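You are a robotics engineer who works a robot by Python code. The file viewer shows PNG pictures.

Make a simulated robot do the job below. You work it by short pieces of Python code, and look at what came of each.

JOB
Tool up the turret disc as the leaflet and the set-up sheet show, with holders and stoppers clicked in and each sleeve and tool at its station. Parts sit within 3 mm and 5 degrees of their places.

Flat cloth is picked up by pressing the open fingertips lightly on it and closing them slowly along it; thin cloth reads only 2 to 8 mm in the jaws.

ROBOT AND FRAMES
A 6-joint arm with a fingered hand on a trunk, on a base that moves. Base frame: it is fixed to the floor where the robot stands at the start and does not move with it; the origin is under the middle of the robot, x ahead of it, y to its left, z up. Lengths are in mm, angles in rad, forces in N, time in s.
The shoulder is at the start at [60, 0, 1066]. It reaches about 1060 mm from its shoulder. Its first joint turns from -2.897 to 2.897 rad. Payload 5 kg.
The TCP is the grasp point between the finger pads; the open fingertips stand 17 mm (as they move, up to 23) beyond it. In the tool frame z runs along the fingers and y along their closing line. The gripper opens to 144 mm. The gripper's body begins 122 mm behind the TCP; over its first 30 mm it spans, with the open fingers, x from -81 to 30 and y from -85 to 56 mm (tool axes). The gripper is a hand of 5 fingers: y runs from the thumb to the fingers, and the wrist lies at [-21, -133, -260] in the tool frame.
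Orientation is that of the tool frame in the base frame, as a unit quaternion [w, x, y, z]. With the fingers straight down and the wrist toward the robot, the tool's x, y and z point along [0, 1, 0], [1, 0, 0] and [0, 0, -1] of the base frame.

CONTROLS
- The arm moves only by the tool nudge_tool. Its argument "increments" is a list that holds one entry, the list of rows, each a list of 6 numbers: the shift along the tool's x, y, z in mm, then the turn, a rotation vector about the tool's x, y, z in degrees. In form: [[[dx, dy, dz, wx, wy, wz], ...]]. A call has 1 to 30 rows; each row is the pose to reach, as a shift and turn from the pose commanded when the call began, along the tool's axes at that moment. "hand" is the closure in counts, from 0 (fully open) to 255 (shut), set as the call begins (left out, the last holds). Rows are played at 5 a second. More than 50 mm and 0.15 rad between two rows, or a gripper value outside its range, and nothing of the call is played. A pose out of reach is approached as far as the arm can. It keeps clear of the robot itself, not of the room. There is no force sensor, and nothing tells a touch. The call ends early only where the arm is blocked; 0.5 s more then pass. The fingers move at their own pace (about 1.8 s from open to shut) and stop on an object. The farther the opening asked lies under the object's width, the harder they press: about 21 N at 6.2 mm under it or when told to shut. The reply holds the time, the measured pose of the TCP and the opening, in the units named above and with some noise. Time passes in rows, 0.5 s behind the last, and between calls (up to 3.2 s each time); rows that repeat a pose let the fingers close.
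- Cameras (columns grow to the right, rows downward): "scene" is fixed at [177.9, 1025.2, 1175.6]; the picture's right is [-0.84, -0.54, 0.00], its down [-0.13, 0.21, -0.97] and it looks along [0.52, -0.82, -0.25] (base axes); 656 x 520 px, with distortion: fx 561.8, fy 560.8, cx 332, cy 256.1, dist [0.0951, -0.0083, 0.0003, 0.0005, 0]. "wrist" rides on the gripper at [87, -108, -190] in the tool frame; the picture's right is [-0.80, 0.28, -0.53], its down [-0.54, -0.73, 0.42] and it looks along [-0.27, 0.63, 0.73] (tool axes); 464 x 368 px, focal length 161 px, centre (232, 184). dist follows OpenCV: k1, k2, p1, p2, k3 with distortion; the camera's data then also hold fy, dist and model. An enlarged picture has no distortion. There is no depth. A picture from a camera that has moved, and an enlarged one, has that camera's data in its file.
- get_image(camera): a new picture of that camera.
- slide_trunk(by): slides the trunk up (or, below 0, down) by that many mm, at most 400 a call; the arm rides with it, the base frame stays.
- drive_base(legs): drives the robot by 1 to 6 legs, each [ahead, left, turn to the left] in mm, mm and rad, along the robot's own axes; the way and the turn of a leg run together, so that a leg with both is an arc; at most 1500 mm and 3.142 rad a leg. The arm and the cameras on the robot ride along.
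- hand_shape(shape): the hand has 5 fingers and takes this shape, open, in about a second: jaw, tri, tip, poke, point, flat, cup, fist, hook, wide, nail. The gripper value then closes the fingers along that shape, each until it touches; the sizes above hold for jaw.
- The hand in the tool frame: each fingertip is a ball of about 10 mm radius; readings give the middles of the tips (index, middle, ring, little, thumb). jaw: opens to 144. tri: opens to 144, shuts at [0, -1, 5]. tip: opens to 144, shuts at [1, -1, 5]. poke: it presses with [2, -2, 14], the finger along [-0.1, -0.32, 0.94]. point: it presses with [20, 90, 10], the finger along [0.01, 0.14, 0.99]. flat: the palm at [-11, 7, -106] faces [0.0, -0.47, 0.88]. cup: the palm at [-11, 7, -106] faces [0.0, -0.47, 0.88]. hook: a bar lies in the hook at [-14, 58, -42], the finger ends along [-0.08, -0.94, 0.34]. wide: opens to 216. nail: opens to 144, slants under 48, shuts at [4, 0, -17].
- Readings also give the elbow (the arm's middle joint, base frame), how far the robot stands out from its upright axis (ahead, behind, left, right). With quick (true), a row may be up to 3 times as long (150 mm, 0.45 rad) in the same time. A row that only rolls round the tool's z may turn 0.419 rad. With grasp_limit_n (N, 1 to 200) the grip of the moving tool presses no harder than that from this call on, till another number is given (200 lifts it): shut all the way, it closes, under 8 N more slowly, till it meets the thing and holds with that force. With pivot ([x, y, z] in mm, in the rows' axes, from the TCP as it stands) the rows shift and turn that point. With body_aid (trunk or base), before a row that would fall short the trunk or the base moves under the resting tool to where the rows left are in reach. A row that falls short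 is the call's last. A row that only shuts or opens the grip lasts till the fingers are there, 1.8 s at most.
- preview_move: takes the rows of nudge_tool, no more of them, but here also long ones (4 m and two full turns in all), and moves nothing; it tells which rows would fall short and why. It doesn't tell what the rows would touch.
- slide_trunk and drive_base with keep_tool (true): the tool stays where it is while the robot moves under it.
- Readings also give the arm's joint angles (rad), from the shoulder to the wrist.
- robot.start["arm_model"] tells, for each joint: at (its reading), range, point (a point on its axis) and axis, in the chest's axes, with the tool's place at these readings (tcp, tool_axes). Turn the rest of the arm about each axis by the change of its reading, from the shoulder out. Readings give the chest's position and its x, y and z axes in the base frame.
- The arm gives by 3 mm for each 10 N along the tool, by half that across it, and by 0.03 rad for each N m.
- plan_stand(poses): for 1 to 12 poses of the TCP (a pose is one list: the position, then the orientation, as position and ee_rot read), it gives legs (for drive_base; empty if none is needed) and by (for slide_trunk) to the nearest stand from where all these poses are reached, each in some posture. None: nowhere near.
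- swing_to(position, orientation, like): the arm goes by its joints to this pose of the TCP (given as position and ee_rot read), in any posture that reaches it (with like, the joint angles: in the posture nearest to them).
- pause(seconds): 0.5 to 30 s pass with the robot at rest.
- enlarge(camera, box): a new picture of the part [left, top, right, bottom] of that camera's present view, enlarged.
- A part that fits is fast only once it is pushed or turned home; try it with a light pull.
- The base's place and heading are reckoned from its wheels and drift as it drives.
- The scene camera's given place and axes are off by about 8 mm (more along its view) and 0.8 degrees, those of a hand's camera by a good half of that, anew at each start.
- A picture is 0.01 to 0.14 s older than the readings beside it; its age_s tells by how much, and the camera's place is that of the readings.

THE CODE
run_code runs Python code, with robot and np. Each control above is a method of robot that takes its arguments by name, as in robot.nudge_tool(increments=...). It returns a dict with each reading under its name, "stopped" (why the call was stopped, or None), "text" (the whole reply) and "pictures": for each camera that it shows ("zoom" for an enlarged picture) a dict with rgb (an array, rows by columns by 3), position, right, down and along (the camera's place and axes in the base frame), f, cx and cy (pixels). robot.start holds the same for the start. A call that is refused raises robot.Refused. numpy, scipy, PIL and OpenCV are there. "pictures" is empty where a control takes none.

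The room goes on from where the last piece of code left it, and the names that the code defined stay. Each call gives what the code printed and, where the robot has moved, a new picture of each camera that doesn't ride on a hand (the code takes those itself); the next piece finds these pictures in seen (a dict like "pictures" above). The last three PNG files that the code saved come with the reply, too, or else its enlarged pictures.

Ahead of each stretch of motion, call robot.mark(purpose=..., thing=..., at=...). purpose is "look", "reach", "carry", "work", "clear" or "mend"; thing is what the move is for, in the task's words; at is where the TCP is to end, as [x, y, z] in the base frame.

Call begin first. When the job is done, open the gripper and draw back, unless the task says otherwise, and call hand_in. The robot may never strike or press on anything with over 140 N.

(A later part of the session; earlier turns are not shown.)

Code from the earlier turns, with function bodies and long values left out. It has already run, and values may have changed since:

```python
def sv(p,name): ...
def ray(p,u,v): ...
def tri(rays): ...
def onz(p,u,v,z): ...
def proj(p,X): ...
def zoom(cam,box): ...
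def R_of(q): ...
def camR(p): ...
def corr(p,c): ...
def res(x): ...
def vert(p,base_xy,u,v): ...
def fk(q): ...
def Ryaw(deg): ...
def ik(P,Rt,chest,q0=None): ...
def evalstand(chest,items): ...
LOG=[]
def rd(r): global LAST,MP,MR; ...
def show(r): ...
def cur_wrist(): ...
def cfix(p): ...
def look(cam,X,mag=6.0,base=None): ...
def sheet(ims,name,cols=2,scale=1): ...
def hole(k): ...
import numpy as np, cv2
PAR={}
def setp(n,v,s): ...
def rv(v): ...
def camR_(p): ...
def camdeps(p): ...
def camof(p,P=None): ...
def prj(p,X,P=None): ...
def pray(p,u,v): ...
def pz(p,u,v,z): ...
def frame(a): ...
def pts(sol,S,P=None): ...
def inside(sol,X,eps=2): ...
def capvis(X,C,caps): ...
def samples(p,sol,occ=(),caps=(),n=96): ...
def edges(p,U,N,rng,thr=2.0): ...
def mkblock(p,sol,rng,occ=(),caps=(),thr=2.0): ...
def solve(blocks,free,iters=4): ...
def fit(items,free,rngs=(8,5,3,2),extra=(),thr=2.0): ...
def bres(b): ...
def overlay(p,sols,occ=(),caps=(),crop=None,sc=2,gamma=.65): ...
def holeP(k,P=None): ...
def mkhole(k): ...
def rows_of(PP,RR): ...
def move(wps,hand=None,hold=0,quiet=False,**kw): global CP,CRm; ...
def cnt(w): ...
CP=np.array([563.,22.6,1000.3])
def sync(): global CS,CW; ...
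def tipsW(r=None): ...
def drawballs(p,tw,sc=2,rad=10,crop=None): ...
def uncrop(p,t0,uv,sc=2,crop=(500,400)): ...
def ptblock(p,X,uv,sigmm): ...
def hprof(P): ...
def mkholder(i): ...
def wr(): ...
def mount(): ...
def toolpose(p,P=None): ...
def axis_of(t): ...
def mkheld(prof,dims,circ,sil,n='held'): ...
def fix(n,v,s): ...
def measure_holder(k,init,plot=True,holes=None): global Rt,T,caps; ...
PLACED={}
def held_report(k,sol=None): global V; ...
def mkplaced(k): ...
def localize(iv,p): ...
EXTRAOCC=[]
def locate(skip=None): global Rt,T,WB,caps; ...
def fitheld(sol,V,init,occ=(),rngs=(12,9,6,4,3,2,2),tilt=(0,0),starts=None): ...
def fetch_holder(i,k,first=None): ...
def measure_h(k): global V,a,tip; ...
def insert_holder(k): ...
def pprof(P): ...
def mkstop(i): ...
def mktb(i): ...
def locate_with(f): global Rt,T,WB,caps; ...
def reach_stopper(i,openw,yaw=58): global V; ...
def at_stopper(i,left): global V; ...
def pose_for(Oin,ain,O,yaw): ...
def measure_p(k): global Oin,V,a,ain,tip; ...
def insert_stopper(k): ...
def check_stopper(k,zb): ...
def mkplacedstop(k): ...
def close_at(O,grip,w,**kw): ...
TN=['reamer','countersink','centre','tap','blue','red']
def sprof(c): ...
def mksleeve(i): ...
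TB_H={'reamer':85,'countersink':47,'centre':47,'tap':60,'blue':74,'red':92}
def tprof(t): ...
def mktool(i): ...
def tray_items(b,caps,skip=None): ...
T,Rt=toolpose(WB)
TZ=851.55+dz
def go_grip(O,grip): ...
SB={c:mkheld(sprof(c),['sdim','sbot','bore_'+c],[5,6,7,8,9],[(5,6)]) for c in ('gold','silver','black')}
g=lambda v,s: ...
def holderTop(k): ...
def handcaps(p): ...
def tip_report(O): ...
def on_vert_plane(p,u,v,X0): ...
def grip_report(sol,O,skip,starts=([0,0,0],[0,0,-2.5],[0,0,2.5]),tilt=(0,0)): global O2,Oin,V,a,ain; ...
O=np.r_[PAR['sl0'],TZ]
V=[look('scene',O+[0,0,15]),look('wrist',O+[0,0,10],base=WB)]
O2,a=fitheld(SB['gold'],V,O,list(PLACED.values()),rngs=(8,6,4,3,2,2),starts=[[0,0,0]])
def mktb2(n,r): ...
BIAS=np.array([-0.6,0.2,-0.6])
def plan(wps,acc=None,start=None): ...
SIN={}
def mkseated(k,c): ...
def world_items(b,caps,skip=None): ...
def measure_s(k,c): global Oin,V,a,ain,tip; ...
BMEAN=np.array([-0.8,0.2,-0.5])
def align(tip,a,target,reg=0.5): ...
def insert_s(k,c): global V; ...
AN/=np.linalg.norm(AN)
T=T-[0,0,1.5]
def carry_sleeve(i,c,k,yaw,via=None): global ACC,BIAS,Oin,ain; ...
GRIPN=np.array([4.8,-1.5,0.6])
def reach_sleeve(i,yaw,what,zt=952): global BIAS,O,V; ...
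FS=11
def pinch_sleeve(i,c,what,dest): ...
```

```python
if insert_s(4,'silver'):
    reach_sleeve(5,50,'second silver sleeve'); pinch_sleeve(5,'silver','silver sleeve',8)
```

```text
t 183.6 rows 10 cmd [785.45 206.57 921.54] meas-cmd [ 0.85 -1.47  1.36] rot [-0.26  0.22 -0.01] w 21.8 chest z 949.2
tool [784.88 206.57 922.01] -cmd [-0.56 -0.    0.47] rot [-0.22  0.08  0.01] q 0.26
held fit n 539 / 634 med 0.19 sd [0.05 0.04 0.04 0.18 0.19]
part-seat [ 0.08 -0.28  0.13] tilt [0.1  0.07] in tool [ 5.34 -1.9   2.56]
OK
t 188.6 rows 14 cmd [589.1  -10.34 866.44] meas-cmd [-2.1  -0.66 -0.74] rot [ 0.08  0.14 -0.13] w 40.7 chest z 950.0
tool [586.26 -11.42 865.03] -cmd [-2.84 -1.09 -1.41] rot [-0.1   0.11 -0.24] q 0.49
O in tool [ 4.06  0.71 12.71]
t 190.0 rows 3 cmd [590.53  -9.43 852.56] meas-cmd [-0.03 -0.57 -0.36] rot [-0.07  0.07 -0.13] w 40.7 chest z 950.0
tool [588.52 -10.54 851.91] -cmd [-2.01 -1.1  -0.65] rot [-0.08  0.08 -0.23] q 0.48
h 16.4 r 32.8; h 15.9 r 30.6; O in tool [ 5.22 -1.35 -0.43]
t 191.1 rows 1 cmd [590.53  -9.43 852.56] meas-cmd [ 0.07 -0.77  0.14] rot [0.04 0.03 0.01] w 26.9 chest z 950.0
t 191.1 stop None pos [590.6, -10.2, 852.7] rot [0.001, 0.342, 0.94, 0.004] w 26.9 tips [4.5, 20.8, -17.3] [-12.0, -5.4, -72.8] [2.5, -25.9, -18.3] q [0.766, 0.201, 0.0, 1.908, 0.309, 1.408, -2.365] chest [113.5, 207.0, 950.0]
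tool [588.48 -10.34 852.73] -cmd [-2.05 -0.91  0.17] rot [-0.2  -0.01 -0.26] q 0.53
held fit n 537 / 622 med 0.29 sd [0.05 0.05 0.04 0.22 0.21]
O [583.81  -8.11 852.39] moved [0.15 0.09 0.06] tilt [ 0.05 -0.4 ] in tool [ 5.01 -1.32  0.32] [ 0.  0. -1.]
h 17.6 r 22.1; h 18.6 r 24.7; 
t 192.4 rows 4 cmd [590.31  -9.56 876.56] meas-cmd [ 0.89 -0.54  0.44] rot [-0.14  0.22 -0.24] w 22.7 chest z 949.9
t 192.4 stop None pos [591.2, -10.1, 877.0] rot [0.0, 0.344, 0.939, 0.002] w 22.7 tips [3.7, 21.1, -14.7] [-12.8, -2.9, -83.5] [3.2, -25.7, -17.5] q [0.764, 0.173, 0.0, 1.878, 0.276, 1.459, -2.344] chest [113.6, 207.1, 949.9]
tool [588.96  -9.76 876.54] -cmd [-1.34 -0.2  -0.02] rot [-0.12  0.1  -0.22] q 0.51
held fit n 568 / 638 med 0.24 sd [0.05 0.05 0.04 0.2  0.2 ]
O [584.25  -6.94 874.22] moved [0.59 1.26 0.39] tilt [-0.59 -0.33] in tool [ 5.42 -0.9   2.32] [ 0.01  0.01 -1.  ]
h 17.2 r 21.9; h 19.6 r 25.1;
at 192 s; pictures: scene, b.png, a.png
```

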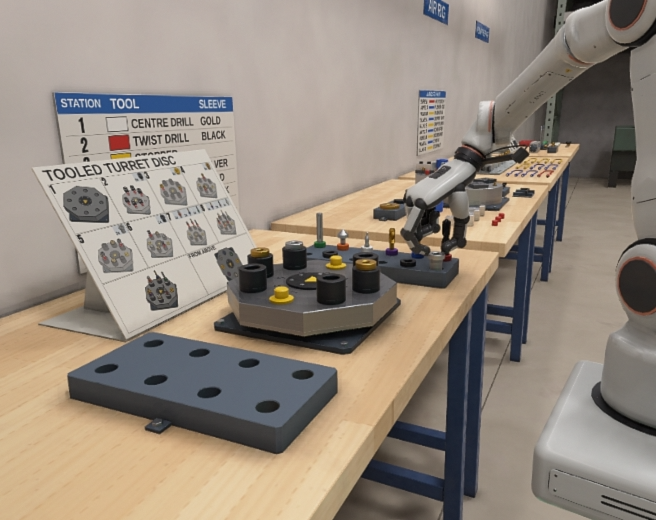

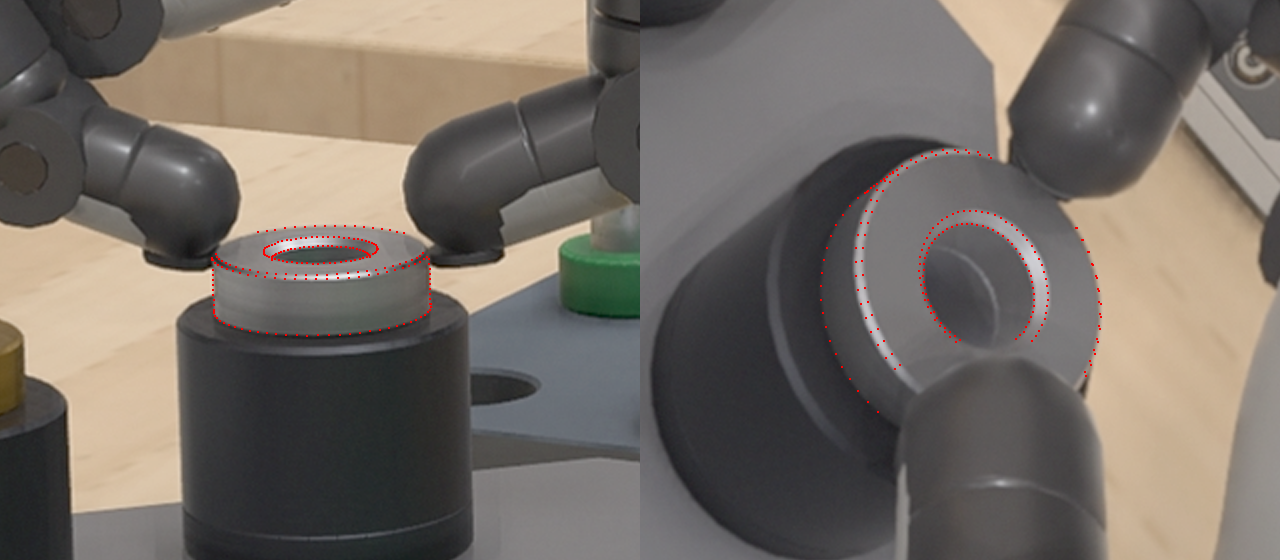

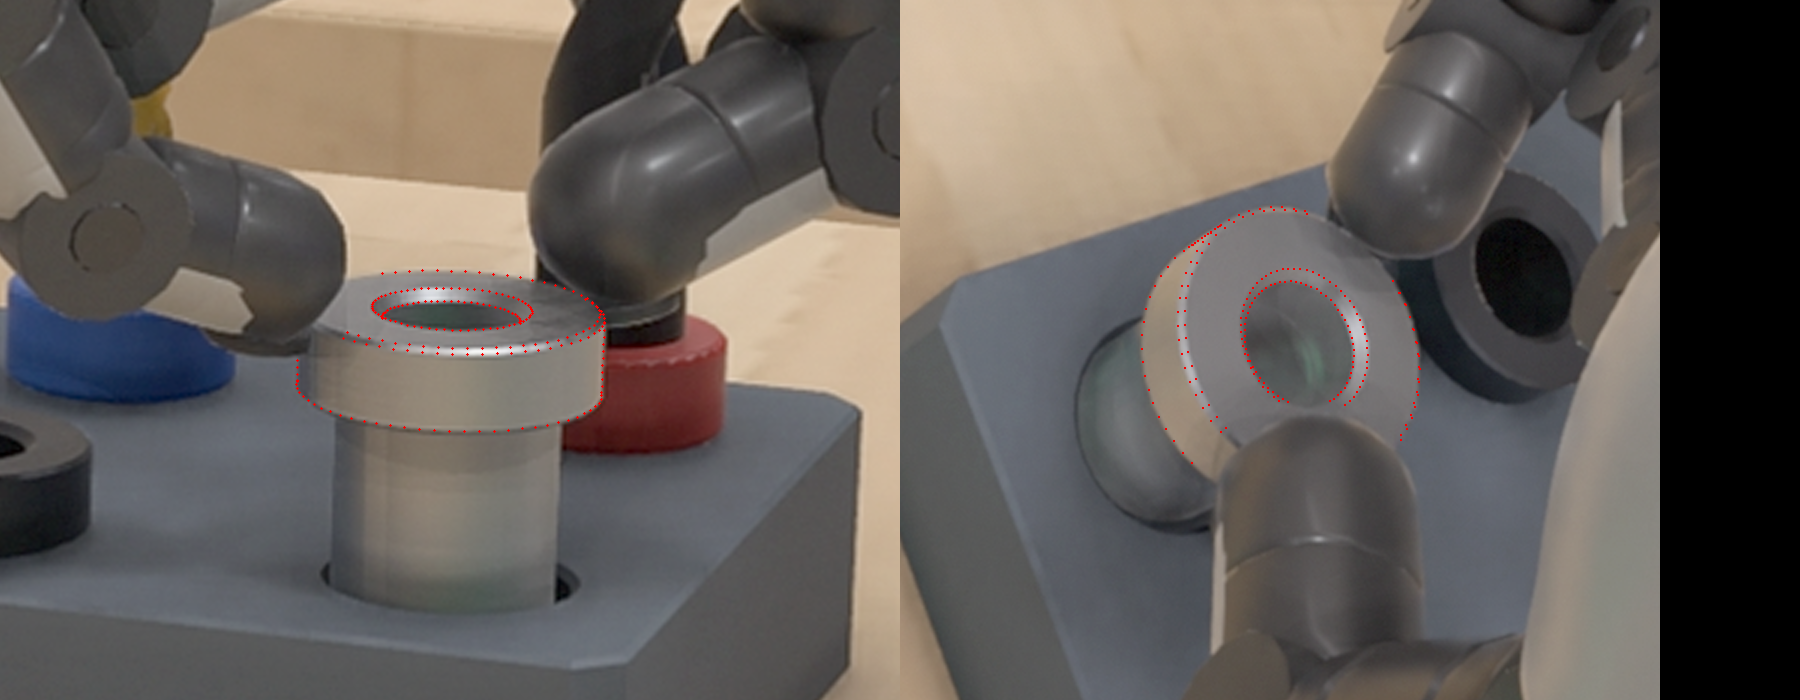

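```python
carry_sleeve(5,'silver',8,30,via=972)
```

```text
t 197.0 rows 18 cmd [623.69 331.52 956.39] meas-cmd [-0.09  0.08  0.91] rot [-0.12 -0.14 -0.  ] w 22.7 chest z 949.5
tool [622.69 332.25 957.04] -cmd [-1.    0.73  0.65] rot [-0.02 -0.   -0.01] q 0.29
held fit n 731 / 851 med 0.26 sd [0.03 0.04 0.03 0.11 0.1 ]
tip-hole [-0.38 -0.87  7.17] tilt [-1.84  0.18] in tool [ 5.14 -1.14  2.3 ] [ 0.04  0.01 -1.  ]
at 197 s; pictures: scene, a.png
```

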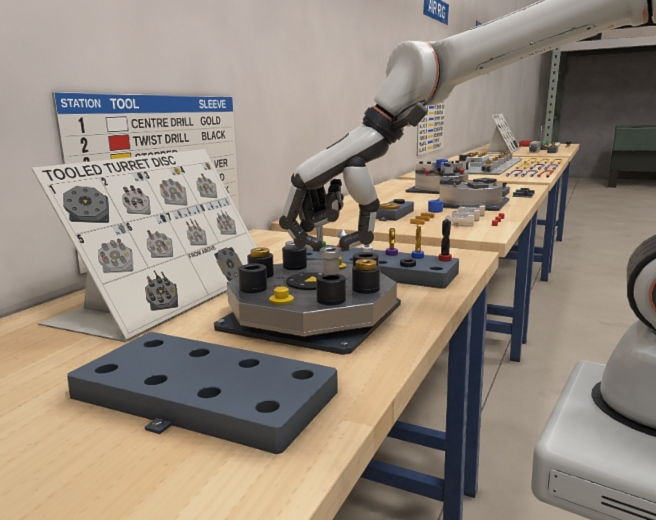

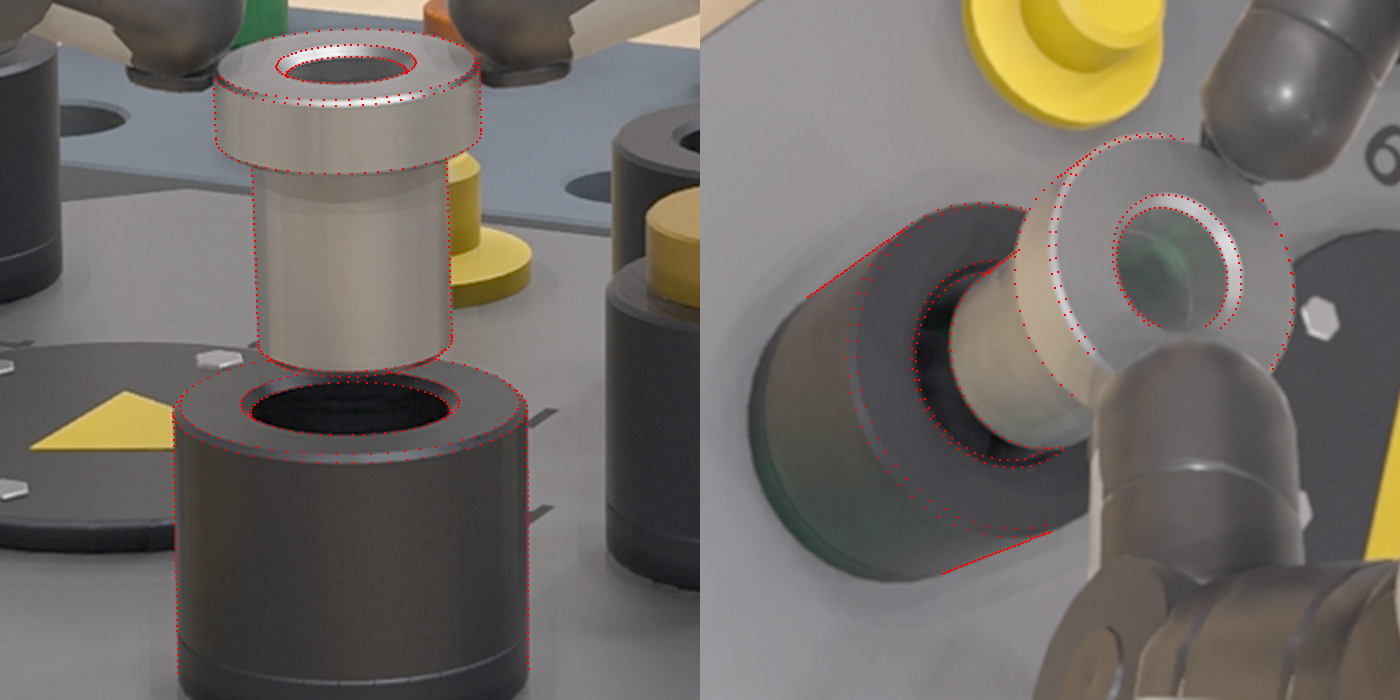

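```python
if insert_s(8,'silver'):
    reach_sleeve(1,44,'black sleeve'); pinch_sleeve(1,'black','black sleeve',6)
```

```text
t 199.4 rows 10 cmd [623.88 331.67 920.54] meas-cmd [0.42 0.23 2.66] rot [-0.12  0.03 -0.01] w 23.3 chest z 949.6
tool [623.27 332.18 921.48] -cmd [-0.61  0.51  0.94] rot [-0.09  0.1  -0.05] q 0.29
held fit n 563 / 625 med 0.19 sd [0.05 0.04 0.03 0.16 0.17]
part-seat [0.24 0.04 0.18] tilt [-0.02 -0.02] in tool [ 5.18 -1.19  1.99]
OK
t 205.3 rows 15 cmd [827.22  18.68 866.44] meas-cmd [-0.22 -1.58 -0.64] rot [ 0.12 -0.11 -0.05] w 40.5 chest z 950.4
tool [825.95  17.79 865.44] -cmd [-1.26 -0.89 -1.01] rot [ 0.17 -0.06 -0.06] q 0.49
O in tool [ 5.24 -0.55 13.11]
t 206.4 rows 3 cmd [827.54  19.45 852.44] meas-cmd [ 0.86 -0.25  0.76] rot [ 0.01 -0.06 -0.01] w 40.5 chest z 950.4
tool [826.83  18.33 852.5 ] -cmd [-0.71 -1.12  0.05] rot [ 0.16 -0.02 -0.05] q 0.48
h 15.7 r 33.0; h 18.0 r 30.5; O in tool [ 5.48 -1.42  0.16]
t 207.5 rows 1 cmd [827.54  19.45 852.44] meas-cmd [-0.34 -0.45  0.76] rot [ 0.07 -0.21 -0.01] w 23.6 chest z 950.4
t 207.5 stop None pos [827.2, 19.0, 853.2] rot [0.003, 0.391, 0.921, 0.005] w 23.6 tips [3.8, 19.8, -16.5] [-11.2, -5.6, -72.5] [2.1, -27.5, -17.9] q [0.48, 0.642, 0.0, 1.258, 0.335, 1.314, -1.897] chest [113.7, 206.7, 950.4]
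tool [826.91  18.9  852.93] -cmd [-0.63 -0.55  0.49] rot [ 0.18 -0.05 -0.05] q 0.47
held fit n 458 / 619 med 0.31 sd [0.06 0.05 0.05 0.24 0.22]
O [821.09  20.82 852.26] moved [-0.92 -0.48 -0.07] tilt [-0.03  0.07] in tool [ 5.42 -2.87  0.65] [ 0.    0.01 -1.  ]
h 17.4 r 22.5; h 18.2 r 25.1; 
t 208.8 rows 4 cmd [828.92  20.17 876.44] meas-cmd [-0.72  0.33  1.66] rot [ 0.12 -0.11 -0.05] w 20.1 chest z 950.3
t 208.8 stop None pos [828.2, 20.5, 878.1] rot [0.002, 0.391, 0.92, 0.005] w 20.1 tips [3.4, 18.7, -15.3] [-12.1, -3.5, -83.3] [3.0, -27.2, -16.6] q [0.478, 0.627, 0.0, 1.227, 0.304, 1.358, -1.876] chest [113.7, 206.6, 950.3]
tool [827.38  20.38 876.61] -cmd [-1.54  0.2   0.16] rot [ 0.16 -0.14 -0.07] q 0.43
held fit n 477 / 616 med 0.28 sd [0.06 0.05 0.04 0.22 0.2 ]
O [821.1   22.34 874.03] moved [-0.91  1.04  0.2 ] tilt [-1.44  0.5 ] in tool [ 5.77 -3.19  2.54] [ 0.01  0.04 -1.  ]
h 18.6 r 21.4; h 18.2 r 24.9;
at 209 s; pictures: scene, b.png, a.png
```

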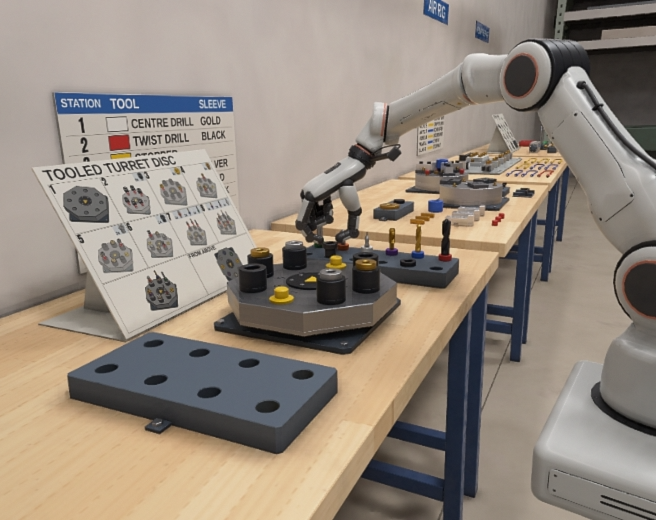

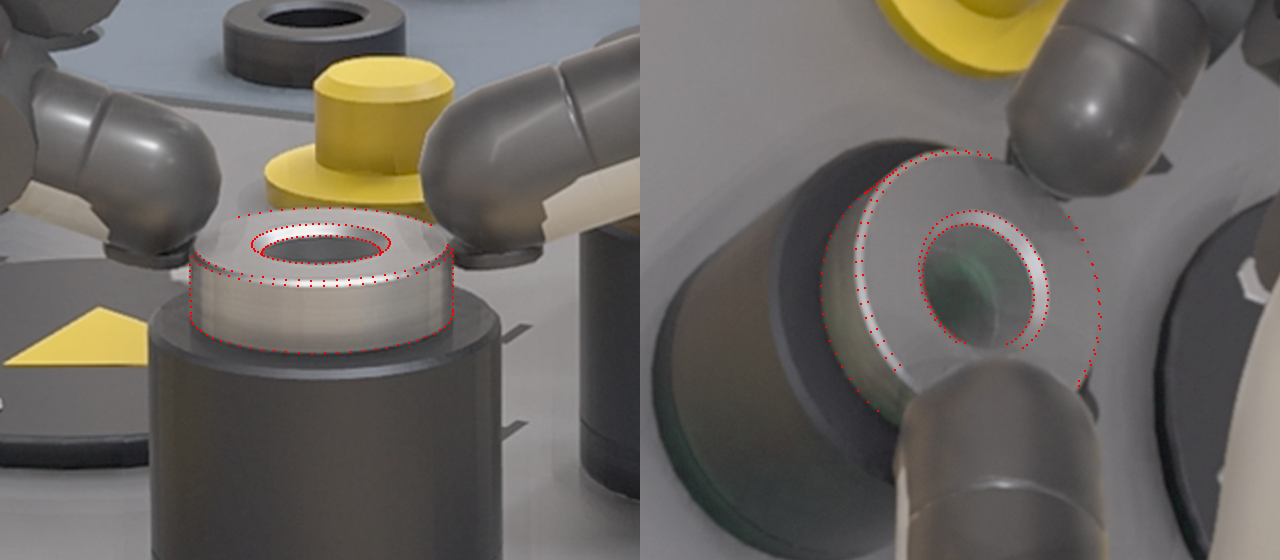

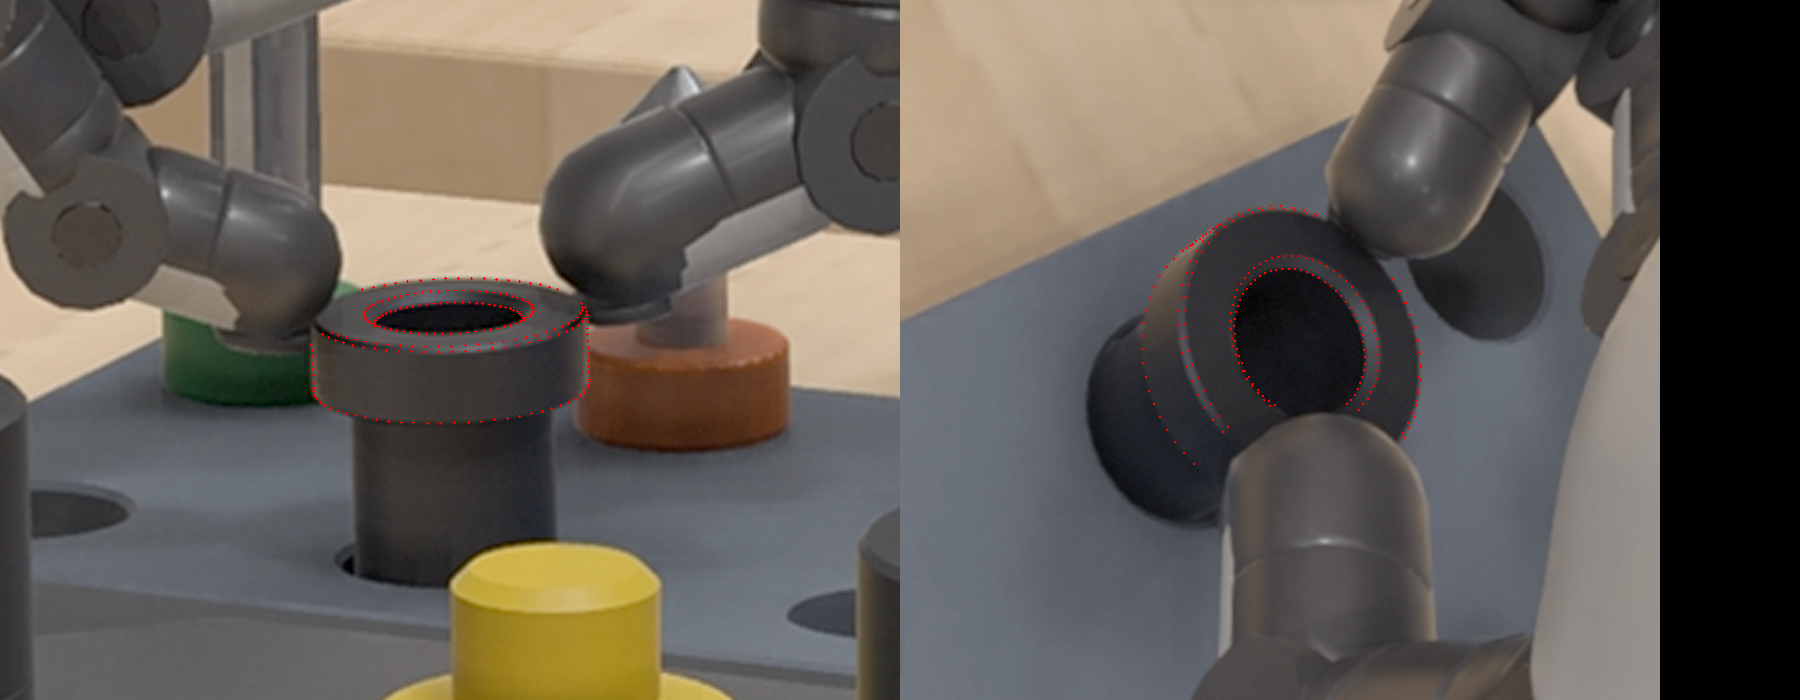

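```python
carry_sleeve(1,'black',6,30,via=972)
```

```text
t 213.3 rows 18 cmd [768.94 350.02 956.6 ] meas-cmd [ 0.46 -0.72 -0.1 ] rot [-0.11  0.12  0.1 ] w 19.6 chest z 950.3
tool [768.79 350.66 955.55] -cmd [-0.15  0.64 -1.05] rot [-0.2   0.21  0.09] q 0.25
held fit n 632 / 832 med 0.34 sd [0.04 0.04 0.03 0.11 0.12]
tip-hole [-0.71 -1.19  5.44] tilt [-1.93  2.04] in tool [ 5.48 -3.5   2.6 ] [ 0.02  0.04 -1.  ]
at 213 s; pictures: scene, a.png
```

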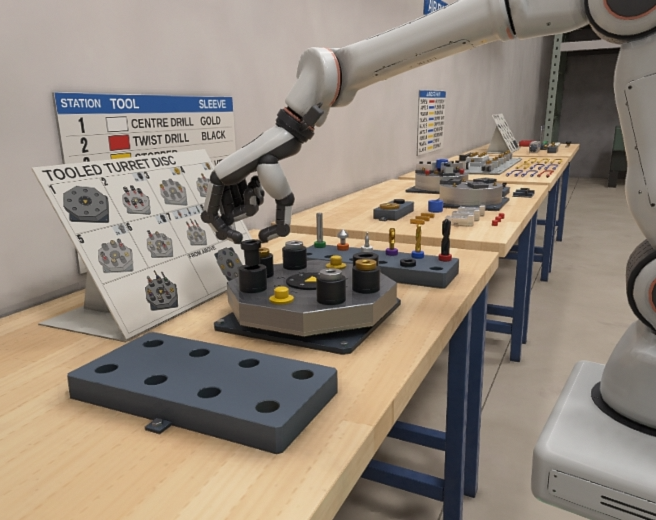

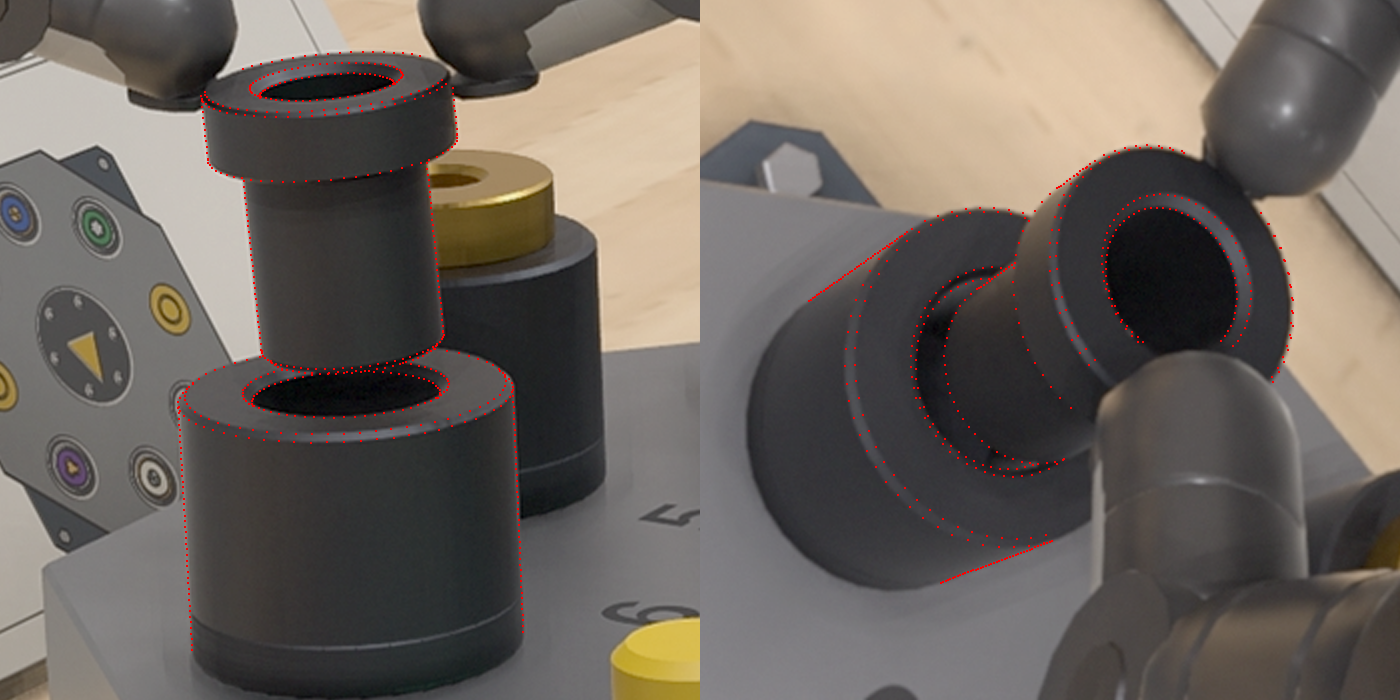

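```python
if insert_s(6,'black'):
    reach_sleeve(4,45,'second black sleeve'); pinch_sleeve(4,'black','black sleeve',2)
```

```text
t 215.8 rows 11 cmd [768.87 350.39 921.87] meas-cmd [1.13 0.61 0.93] rot [-0.    0.19  0.24] w 19.4 chest z 950.3
tool [768.67 350.62 922.76] -cmd [-0.2   0.23  0.89] rot [0.02 0.2  0.18] q 0.27
held fit n 490 / 622 med 0.30 sd [0.06 0.05 0.04 0.17 0.18]
part-seat [ 0.13 -0.16  0.54] tilt [ 0.06 -0.22] in tool [ 5.57 -3.61  2.74]
OK
t 221.3 rows 15 cmd [648.49  -3.36 866.44] meas-cmd [-1.09 -0.84  0.76] rot [ 0.01 -0.06 -0.03] w 41.1 chest z 949.9
tool [645.91  -4.37 867.33] -cmd [-2.59 -1.    0.89] rot [-0.07  0.09 -0.05] q 0.48
O in tool [ 4.38  0.52 15.  ]
t 222.4 rows 4 cmd [649.75  -2.52 851.88] meas-cmd [-0.55 -0.08 -0.08] rot [ 0.06  0.04 -0.03] w 41.1 chest z 949.9
tool [648.55  -2.73 852.02] -cmd [-1.2  -0.2   0.15] rot [-0.02  0.18 -0.06] q 0.51
h 15.1 r 33.9; h 17.7 r 29.3; O in tool [ 5.09 -2.41 -0.31]
t 223.5 rows 1 cmd [649.75  -2.52 851.88] meas-cmd [0.35 0.12 0.42] rot [ 0.01 -0.06 -0.03] w 26.9 chest z 949.9
t 223.5 stop None pos [650.1, -2.4, 852.3] rot [0.002, 0.383, 0.924, 0.004] w 26.9 tips [3.5, 22.2, -16.1] [-12.4, -5.8, -67.5] [3.0, -26.1, -18.0] q [0.679, 0.272, 0.0, 1.81, 0.375, 1.307, -2.19] chest [111.6, 206.5, 949.9]
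tool [648.53  -2.97 852.49] -cmd [-1.21 -0.45  0.62] rot [-0.05  0.1  -0.03] q 0.48
held fit n 477 / 625 med 0.35 sd [0.06 0.05 0.04 0.23 0.21]
O [644.03  -0.11 852.34] moved [0.79 0.71 0.01] tilt [-0.24  0.11] in tool [ 5.21 -1.17  0.15] [ 0.    0.01 -1.  ]
h 16.5 r 23.3; h 17.9 r 25.2; 
t 224.8 rows 4 cmd [648.57  -3.59 875.88] meas-cmd [ 0.93 -0.81  0.92] rot [ 0.01 -0.06 -0.03] w 23.4 chest z 949.8
t 224.8 stop None pos [649.5, -4.4, 876.8] rot [0.002, 0.383, 0.924, 0.004] w 23.4 tips [3.4, 21.9, -15.4] [-12.3, -3.1, -81.2] [4.0, -24.4, -17.2] q [0.682, 0.246, 0.0, 1.782, 0.339, 1.36, -2.171] chest [111.8, 206.6, 949.8]
tool [647.47  -4.15 877.19] -cmd [-1.1  -0.55  1.32] rot [-0.03  0.07 -0.03] q 0.46
held fit n 505 / 623 med 0.30 sd [0.06 0.05 0.04 0.21 0.21]
O [643.74  -0.48 875.11] moved [0.5  0.34 1.28] tilt [-2.37  0.64] in tool [ 5.22 -0.06  2.08] [ 0.02  0.04 -1.  ]
h 18.4 r 21.3; h 18.2 r 25.2;
at 225 s; pictures: scene, b.png, a.png
```

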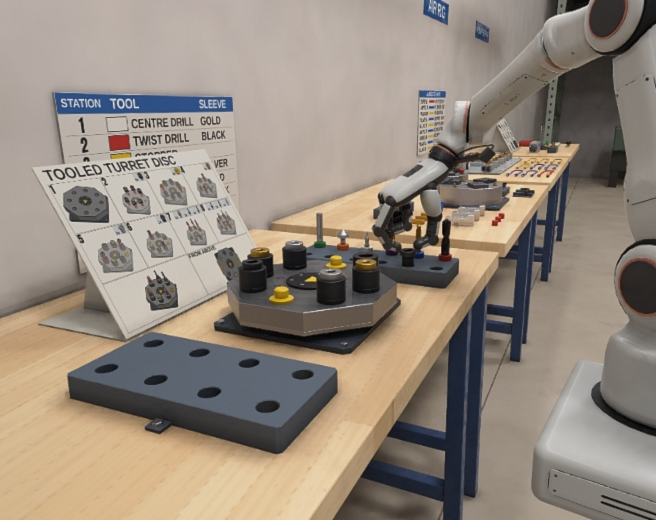

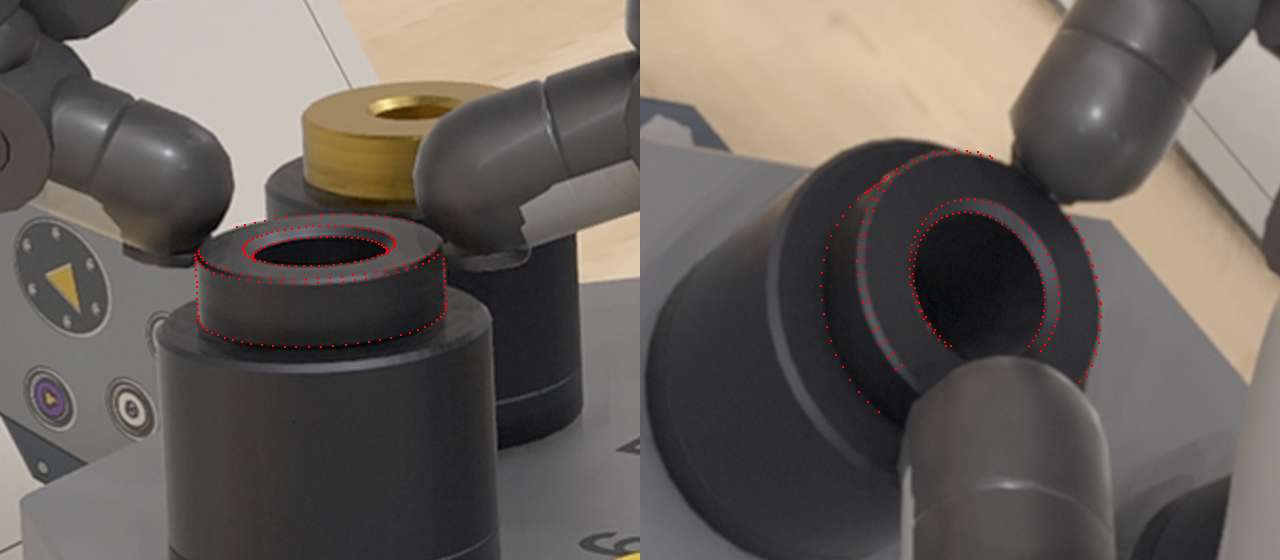

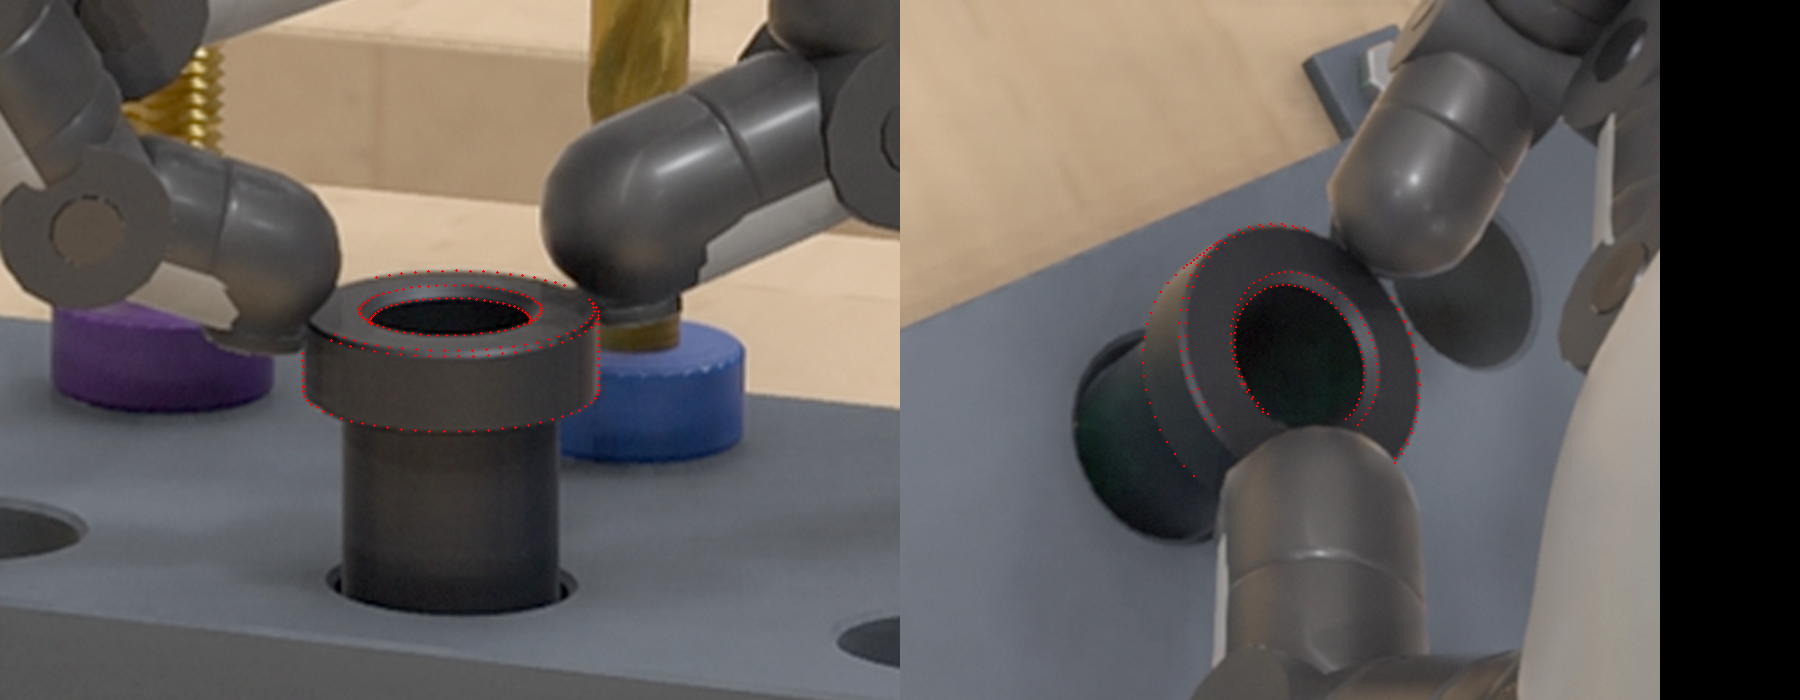

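```python
carry_sleeve(4,'black',2,28,via=962)
```

```text
t 227.9 rows 13 cmd [640.27 187.67 956.17] meas-cmd [-1.07 -0.27  0.23] rot [-0.08 -0.03 -0.01] w 23.4 chest z 950.0
tool [638.76 188.57 956.2 ] -cmd [-1.5   0.89  0.03] rot [-0.17  0.06 -0.04] q 0.37
held fit n 647 / 804 med 0.29 sd [0.04 0.04 0.03 0.12 0.11]
tip-hole [-1.97 -0.75  6.48] tilt [-2.35  1.7 ] in tool [ 5.37 -0.19  2.17] [ 0.03  0.04 -1.  ]
at 228 s; pictures: scene, a.png
```

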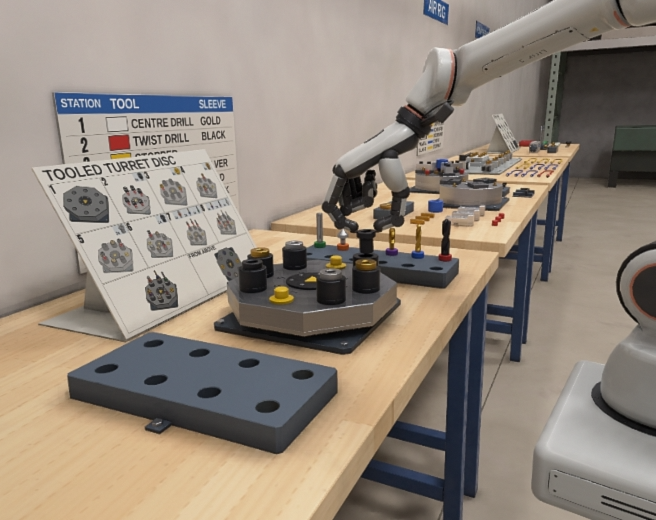

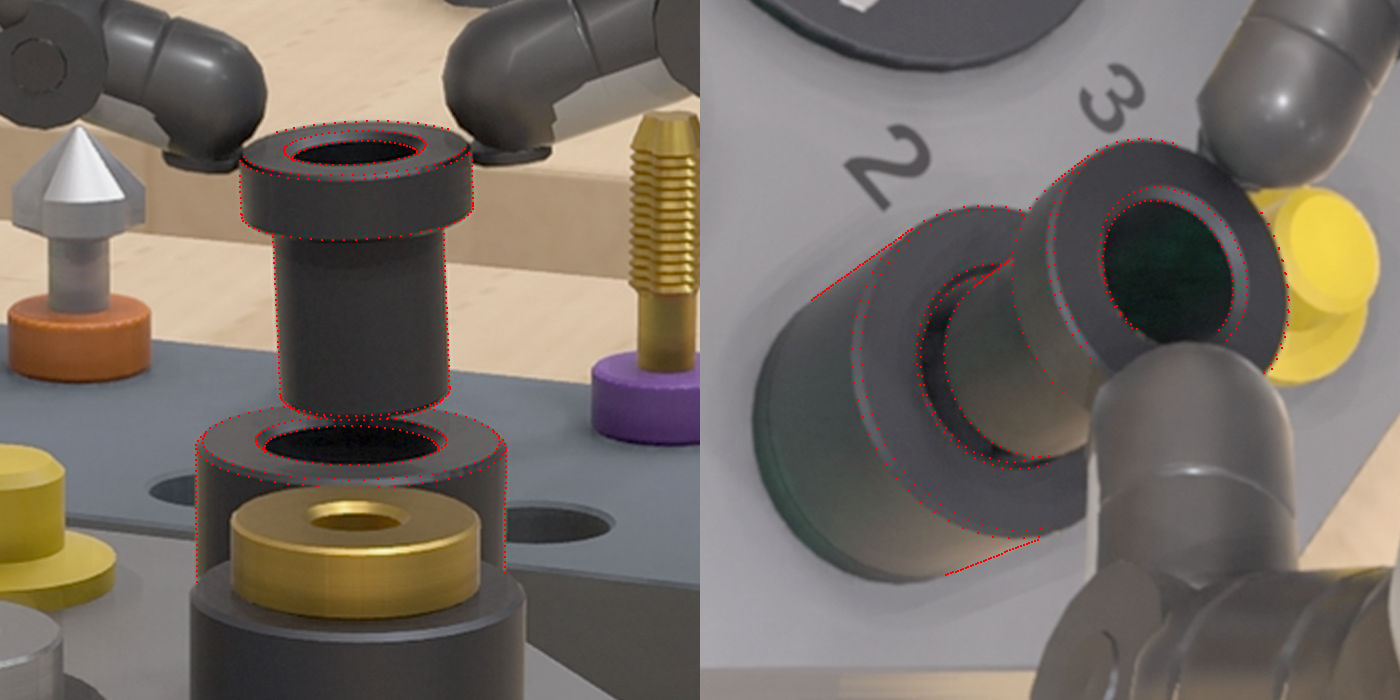

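```python
ok=insert_s(2,'black')
if ok:
    robot.mark(purpose='clear',thing='black sleeve at station 2',at=[float(x) for x in np.r_[CP[:2],960]])
    move([],hand=cnt(41),quiet=True)
    O=np.r_[PAR['tl1'],TZ]
    robot.mark(purpose='reach',thing='countersink',at=[float(O[0]),float(O[1]),TZ+25])
    move([(np.r_[CP[:2],965],None,120,22),(np.array([772.,25,985]),Ryaw(-22),220)])
    r=rd(robot.hand_shape(shape='tip')); print(r['fingertips'])
    # how the sleeves lie, now that the hand is off them
    locate_with(lambda b,caps:tray_items(b,caps)+[(look('wrist',PAR['s%d'%j][:3]+[0,0,25],base=b),PLACED[j],list(PLACED.values())+EXTRAOCC,caps) for j in (5,6)])
    SC_={1:'gold',5:'gold',4:'silver',8:'silver',2:'black',6:'black'}; oc=list(PLACED.values())+EXTRAOCC; ims=[]
    for k,c in SC_.items():
        H=holderTop(k); V=[look('scene',H),look('wrist',H,base=WB)]
        O2,a=fitheld(SB[c],V,H,[o for o in oc if o is not SIN[k]],rngs=(4,3,2,2),starts=[[0,0,0]]); print(k,O2-H,PAR['held'][3:],V[1] is not None)
        ims.append(overlay(V[0],[SB[c]],[o for o in oc if o is not SIN[k]],crop=(420,330)))
    sheet(ims,'a.png',cols=3)
```

```text
t 230.2 rows 11 cmd [640.99 187.53 920.72] meas-cmd [0.01 0.17 1.68] rot [-0.16  0.31  0.08] w 23.7 chest z 950.0
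tool [639.46 188.73 922.21] -cmd [-1.53  1.2   1.48] rot [-0.29  0.19  0.03] q 0.35
held fit n 506 / 614 med 0.29 sd [0.06 0.05 0.04 0.18 0.19]
part-seat [-0.16  0.51  0.54] tilt [-1.04 -0.82] in tool [ 5.14 -0.06  2.34]
OK
t 234.4 rows 11 cmd [772.  25. 985.] meas-cmd [2.2 0.7 1.3] rot [ 0.22  0.29 -0.17] w 41.4 chest z 950.0
[[0.3, 78.8, 4.6], [-11.8, -5.3, -66.7], [-35.2, -9.9, -79.2], [-51.5, -11.3, -88.6], [0.2, -79.8, 3.9]]
tool [773.24  26.48 986.  ] -cmd [1.24 1.48 1.  ] rot [ 0.12  0.09 -0.07] q 0.32
held fit n 351 / 371 med 0.18 sd [1.16 2.11 0.67 0.19 0.2 ]
1 [-0.39  1.27  0.53] [0.04 0.04] False
held fit n 354 / 367 med 0.16 sd [1.72 2.06 0.68 0.2  0.21]
5 [ 1.45 -1.66 -0.4 ] [ 0.07 -0.  ] False
held fit n 717 / 793 med 0.21 sd [0.04 0.03 0.03 0.17 0.18]
4 [ 0.01 -0.09  0.05] [ 0.24 -0.17] True
held fit n 337 / 354 med 0.15 sd [1.19 1.85 0.66 0.18 0.19]
8 [ 0.92 -0.94 -0.21] [-0.15 -0.06] False
held fit n 289 / 321 med 0.20 sd [1.53 2.77 0.81 0.2  0.21]
2 [ 1.82 -3.36 -1.04] [-0.06 -0.02] False
held fit n 340 / 375 med 0.21 sd [1.65 1.9  0.69 0.18 0.19]
6 [ 0.72 -1.05 -0.12] [-0.01 -0.02] False
at 235 s; pictures: scene, b.png, a.png
```

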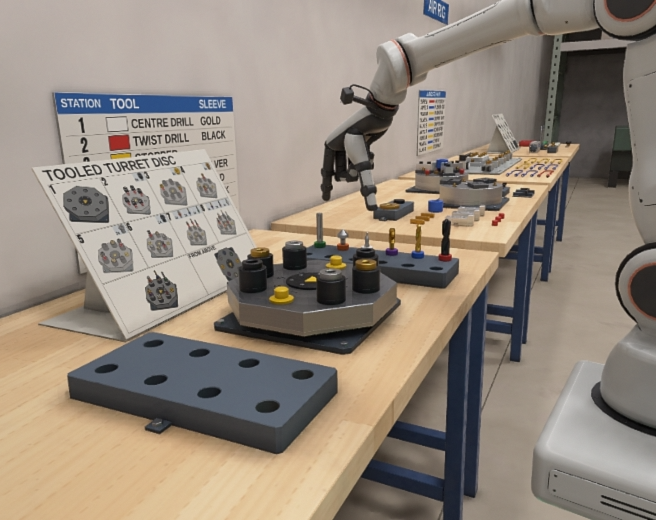

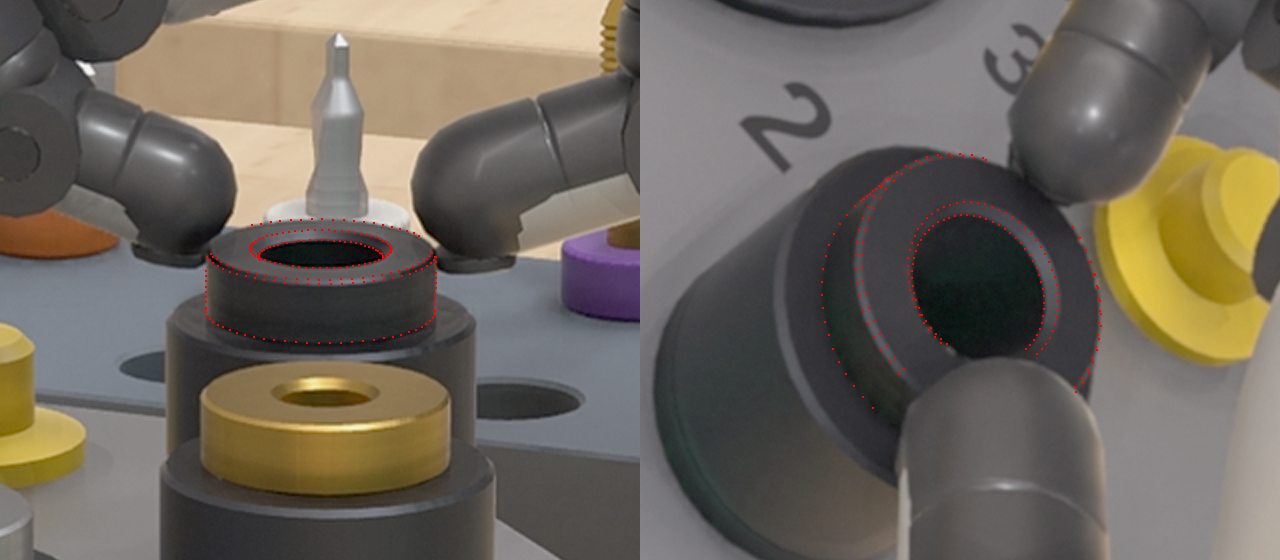

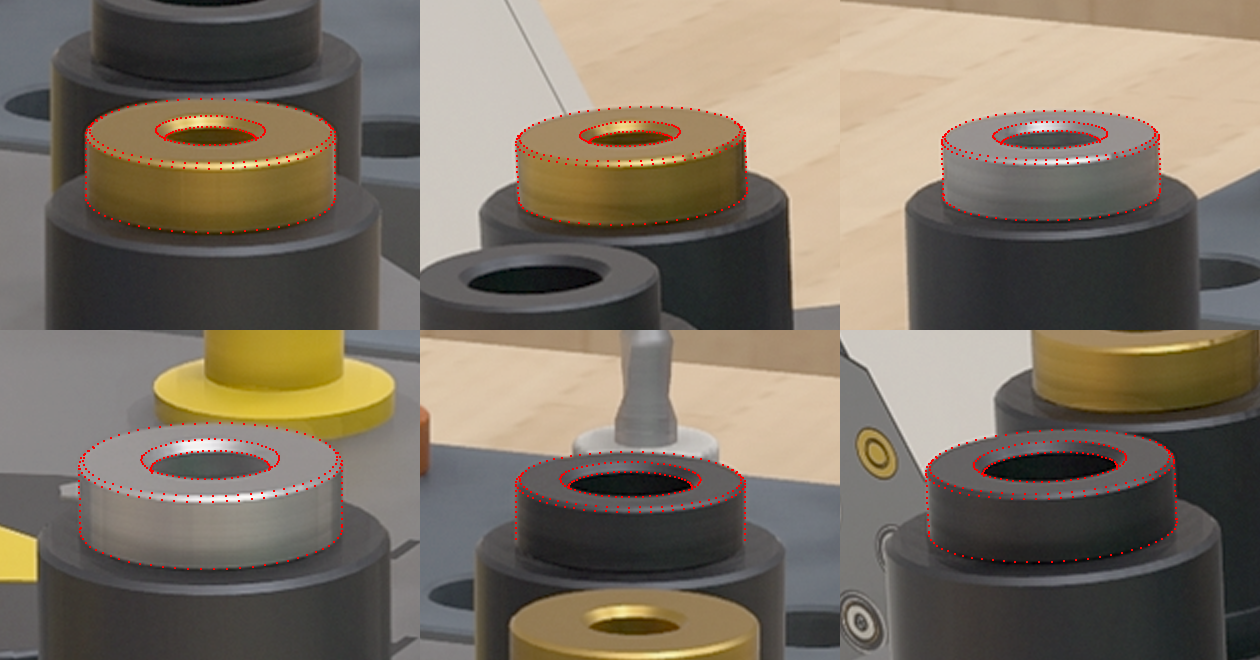

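```python
for k in SC_:
    setp('v%d'%k,holderTop(k),[.25,.25,.03])
    B,sd=fit([(look('scene',holderTop(k)),SIN[k],[o for o in oc if o is not SIN[k]])],['v%d'%k],rngs=(3,2,2)); print(k,PAR['v%d'%k]-holderTop(k))
def handcaps(p):
    T,Rt=toolpose(p); L=LOG[p['pose']]; tp=np.array(L['fingertips']); caps=[]; Wf=lambda x:T+Rt@np.array(x,float)
    t=tp[0]; a=t+[0,16,-17]; bq=np.array([t[0]+3,max(t[1]+28,50),-47]); caps+=[(Wf(t),Wf(a),10.5),(Wf(a),Wf(bq),12),(Wf(bq),Wf([8,45,-95]),13)]
    t=tp[4]; a=t+[1,-15,-24]; caps+=[(Wf(t),Wf(a),12),(Wf(a),Wf([3,min(a[1]-8,-42),-62]),14),(Wf([2,-44,-72]),Wf([2,-42,-100]),19)]
    caps+=[(Wf([-12,45,-49]),Wf([-12,10,-49]),12),(Wf([-12,10,-49]),Wf(tp[1]),12)]
    return caps
HP_={'reamer':52,'countersink':19.5,'centre':25,'tap':38,'blue':43,'red':58}
GT=np.array([1.0,1.0,4.5]); AT=np.array([0,0,-1.])
def reach_tool(i,yaw,way,w):
    global O,BIAS,V
    t=TN[i]; O=np.r_[PAR['tl%d'%i],TZ]; grip=GT+[0,0,HP_[t]]; BIAS=BMEAN.copy(); Pg,Rp=pose_for(grip,AT,O,yaw)
    robot.mark(purpose='reach',thing={'centre':'centre drill','blue':'blue twist drill','red':'red twist drill','tap':'thread tap'}.get(t,t),at=[float(x) for x in Pg])
    ztop=TZ+TB_H[t]+22
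    move(way(Rp)+[(np.r_[Pg[:2],ztop+22],Rp,200,22),(Pg+[0,0,9],None,90)],hand=cnt(w))
    locate_with(tray_items); print('O in tool',Rt.T@(O-T))
    BIAS=np.r_[((T-CP)*0.7+BMEAN*0.3)[:2],(T-CP)[2]*0.5+0.4]; Pg,Rp=pose_for(grip,AT,O,yaw)
    move([(np.r_[Pg[:2],CP[2]-4],None,30,2),(Pg,None,25)]); print(LAST['fingertips'])
    locate_with(tray_items); tip_report(O)
    V=[look('scene',O+[0,0,30]),look('wrist',O+[0,0,HP_[t]-5],base=WB)]
    tw=np.array(LAST['fingertips'])@Rt.T+T
    sheet([drawballs(V[0],tw[[0,4]],sc=2)[150:886,200:1100],drawballs(V[1],tw[[0,4]],sc=2)],'a.png')
reach_tool(1,-40,lambda Rp:[],42)
```

```text
1 [ 0.43 -0.25  0.02]
5 [ 0.31 -0.31  0.02]
4 [ 0.06 -0.19  0.01]
8 [ 0.44 -0.2   0.02]
2 [-0.06  0.12 -0.01]
6 [ 0.26 -0.52  0.03]
t 237.4 rows 8 cmd [830.31 -48.85 885.83] meas-cmd [ 0.09 -0.05 -1.73] rot [-0.05  0.1   0.05] w 42.9 chest z 950.0
tool [831.53 -47.35 884.41] -cmd [ 1.22  1.5  -1.42] rot [-0.3  -0.13  0.15] q 0.49
O in tool [-1.21  0.12 32.09]
t 238.5 rows 3 cmd [828.89 -49.76 876.64] meas-cmd [-0.79  0.76 -1.04] rot [-0.05  0.1   0.05] w 39.9 chest z 950.0
[[-0.5, 30.7, 6.0], [-12.3, -5.6, -66.9], [-35.2, -9.9, -79.2], [-51.5, -11.3, -88.6], [0.5, -31.6, 3.8]]
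tool [829.72 -48.39 875.26] -cmd [ 0.82  1.36 -1.38] rot [-0.3  -0.14  0.12] q 0.52
h 17.1 r 29.8; h 19.0 r 32.6; O in tool [ 0.73  0.88 22.93]
at 239 s; pictures: scene, a.png
```

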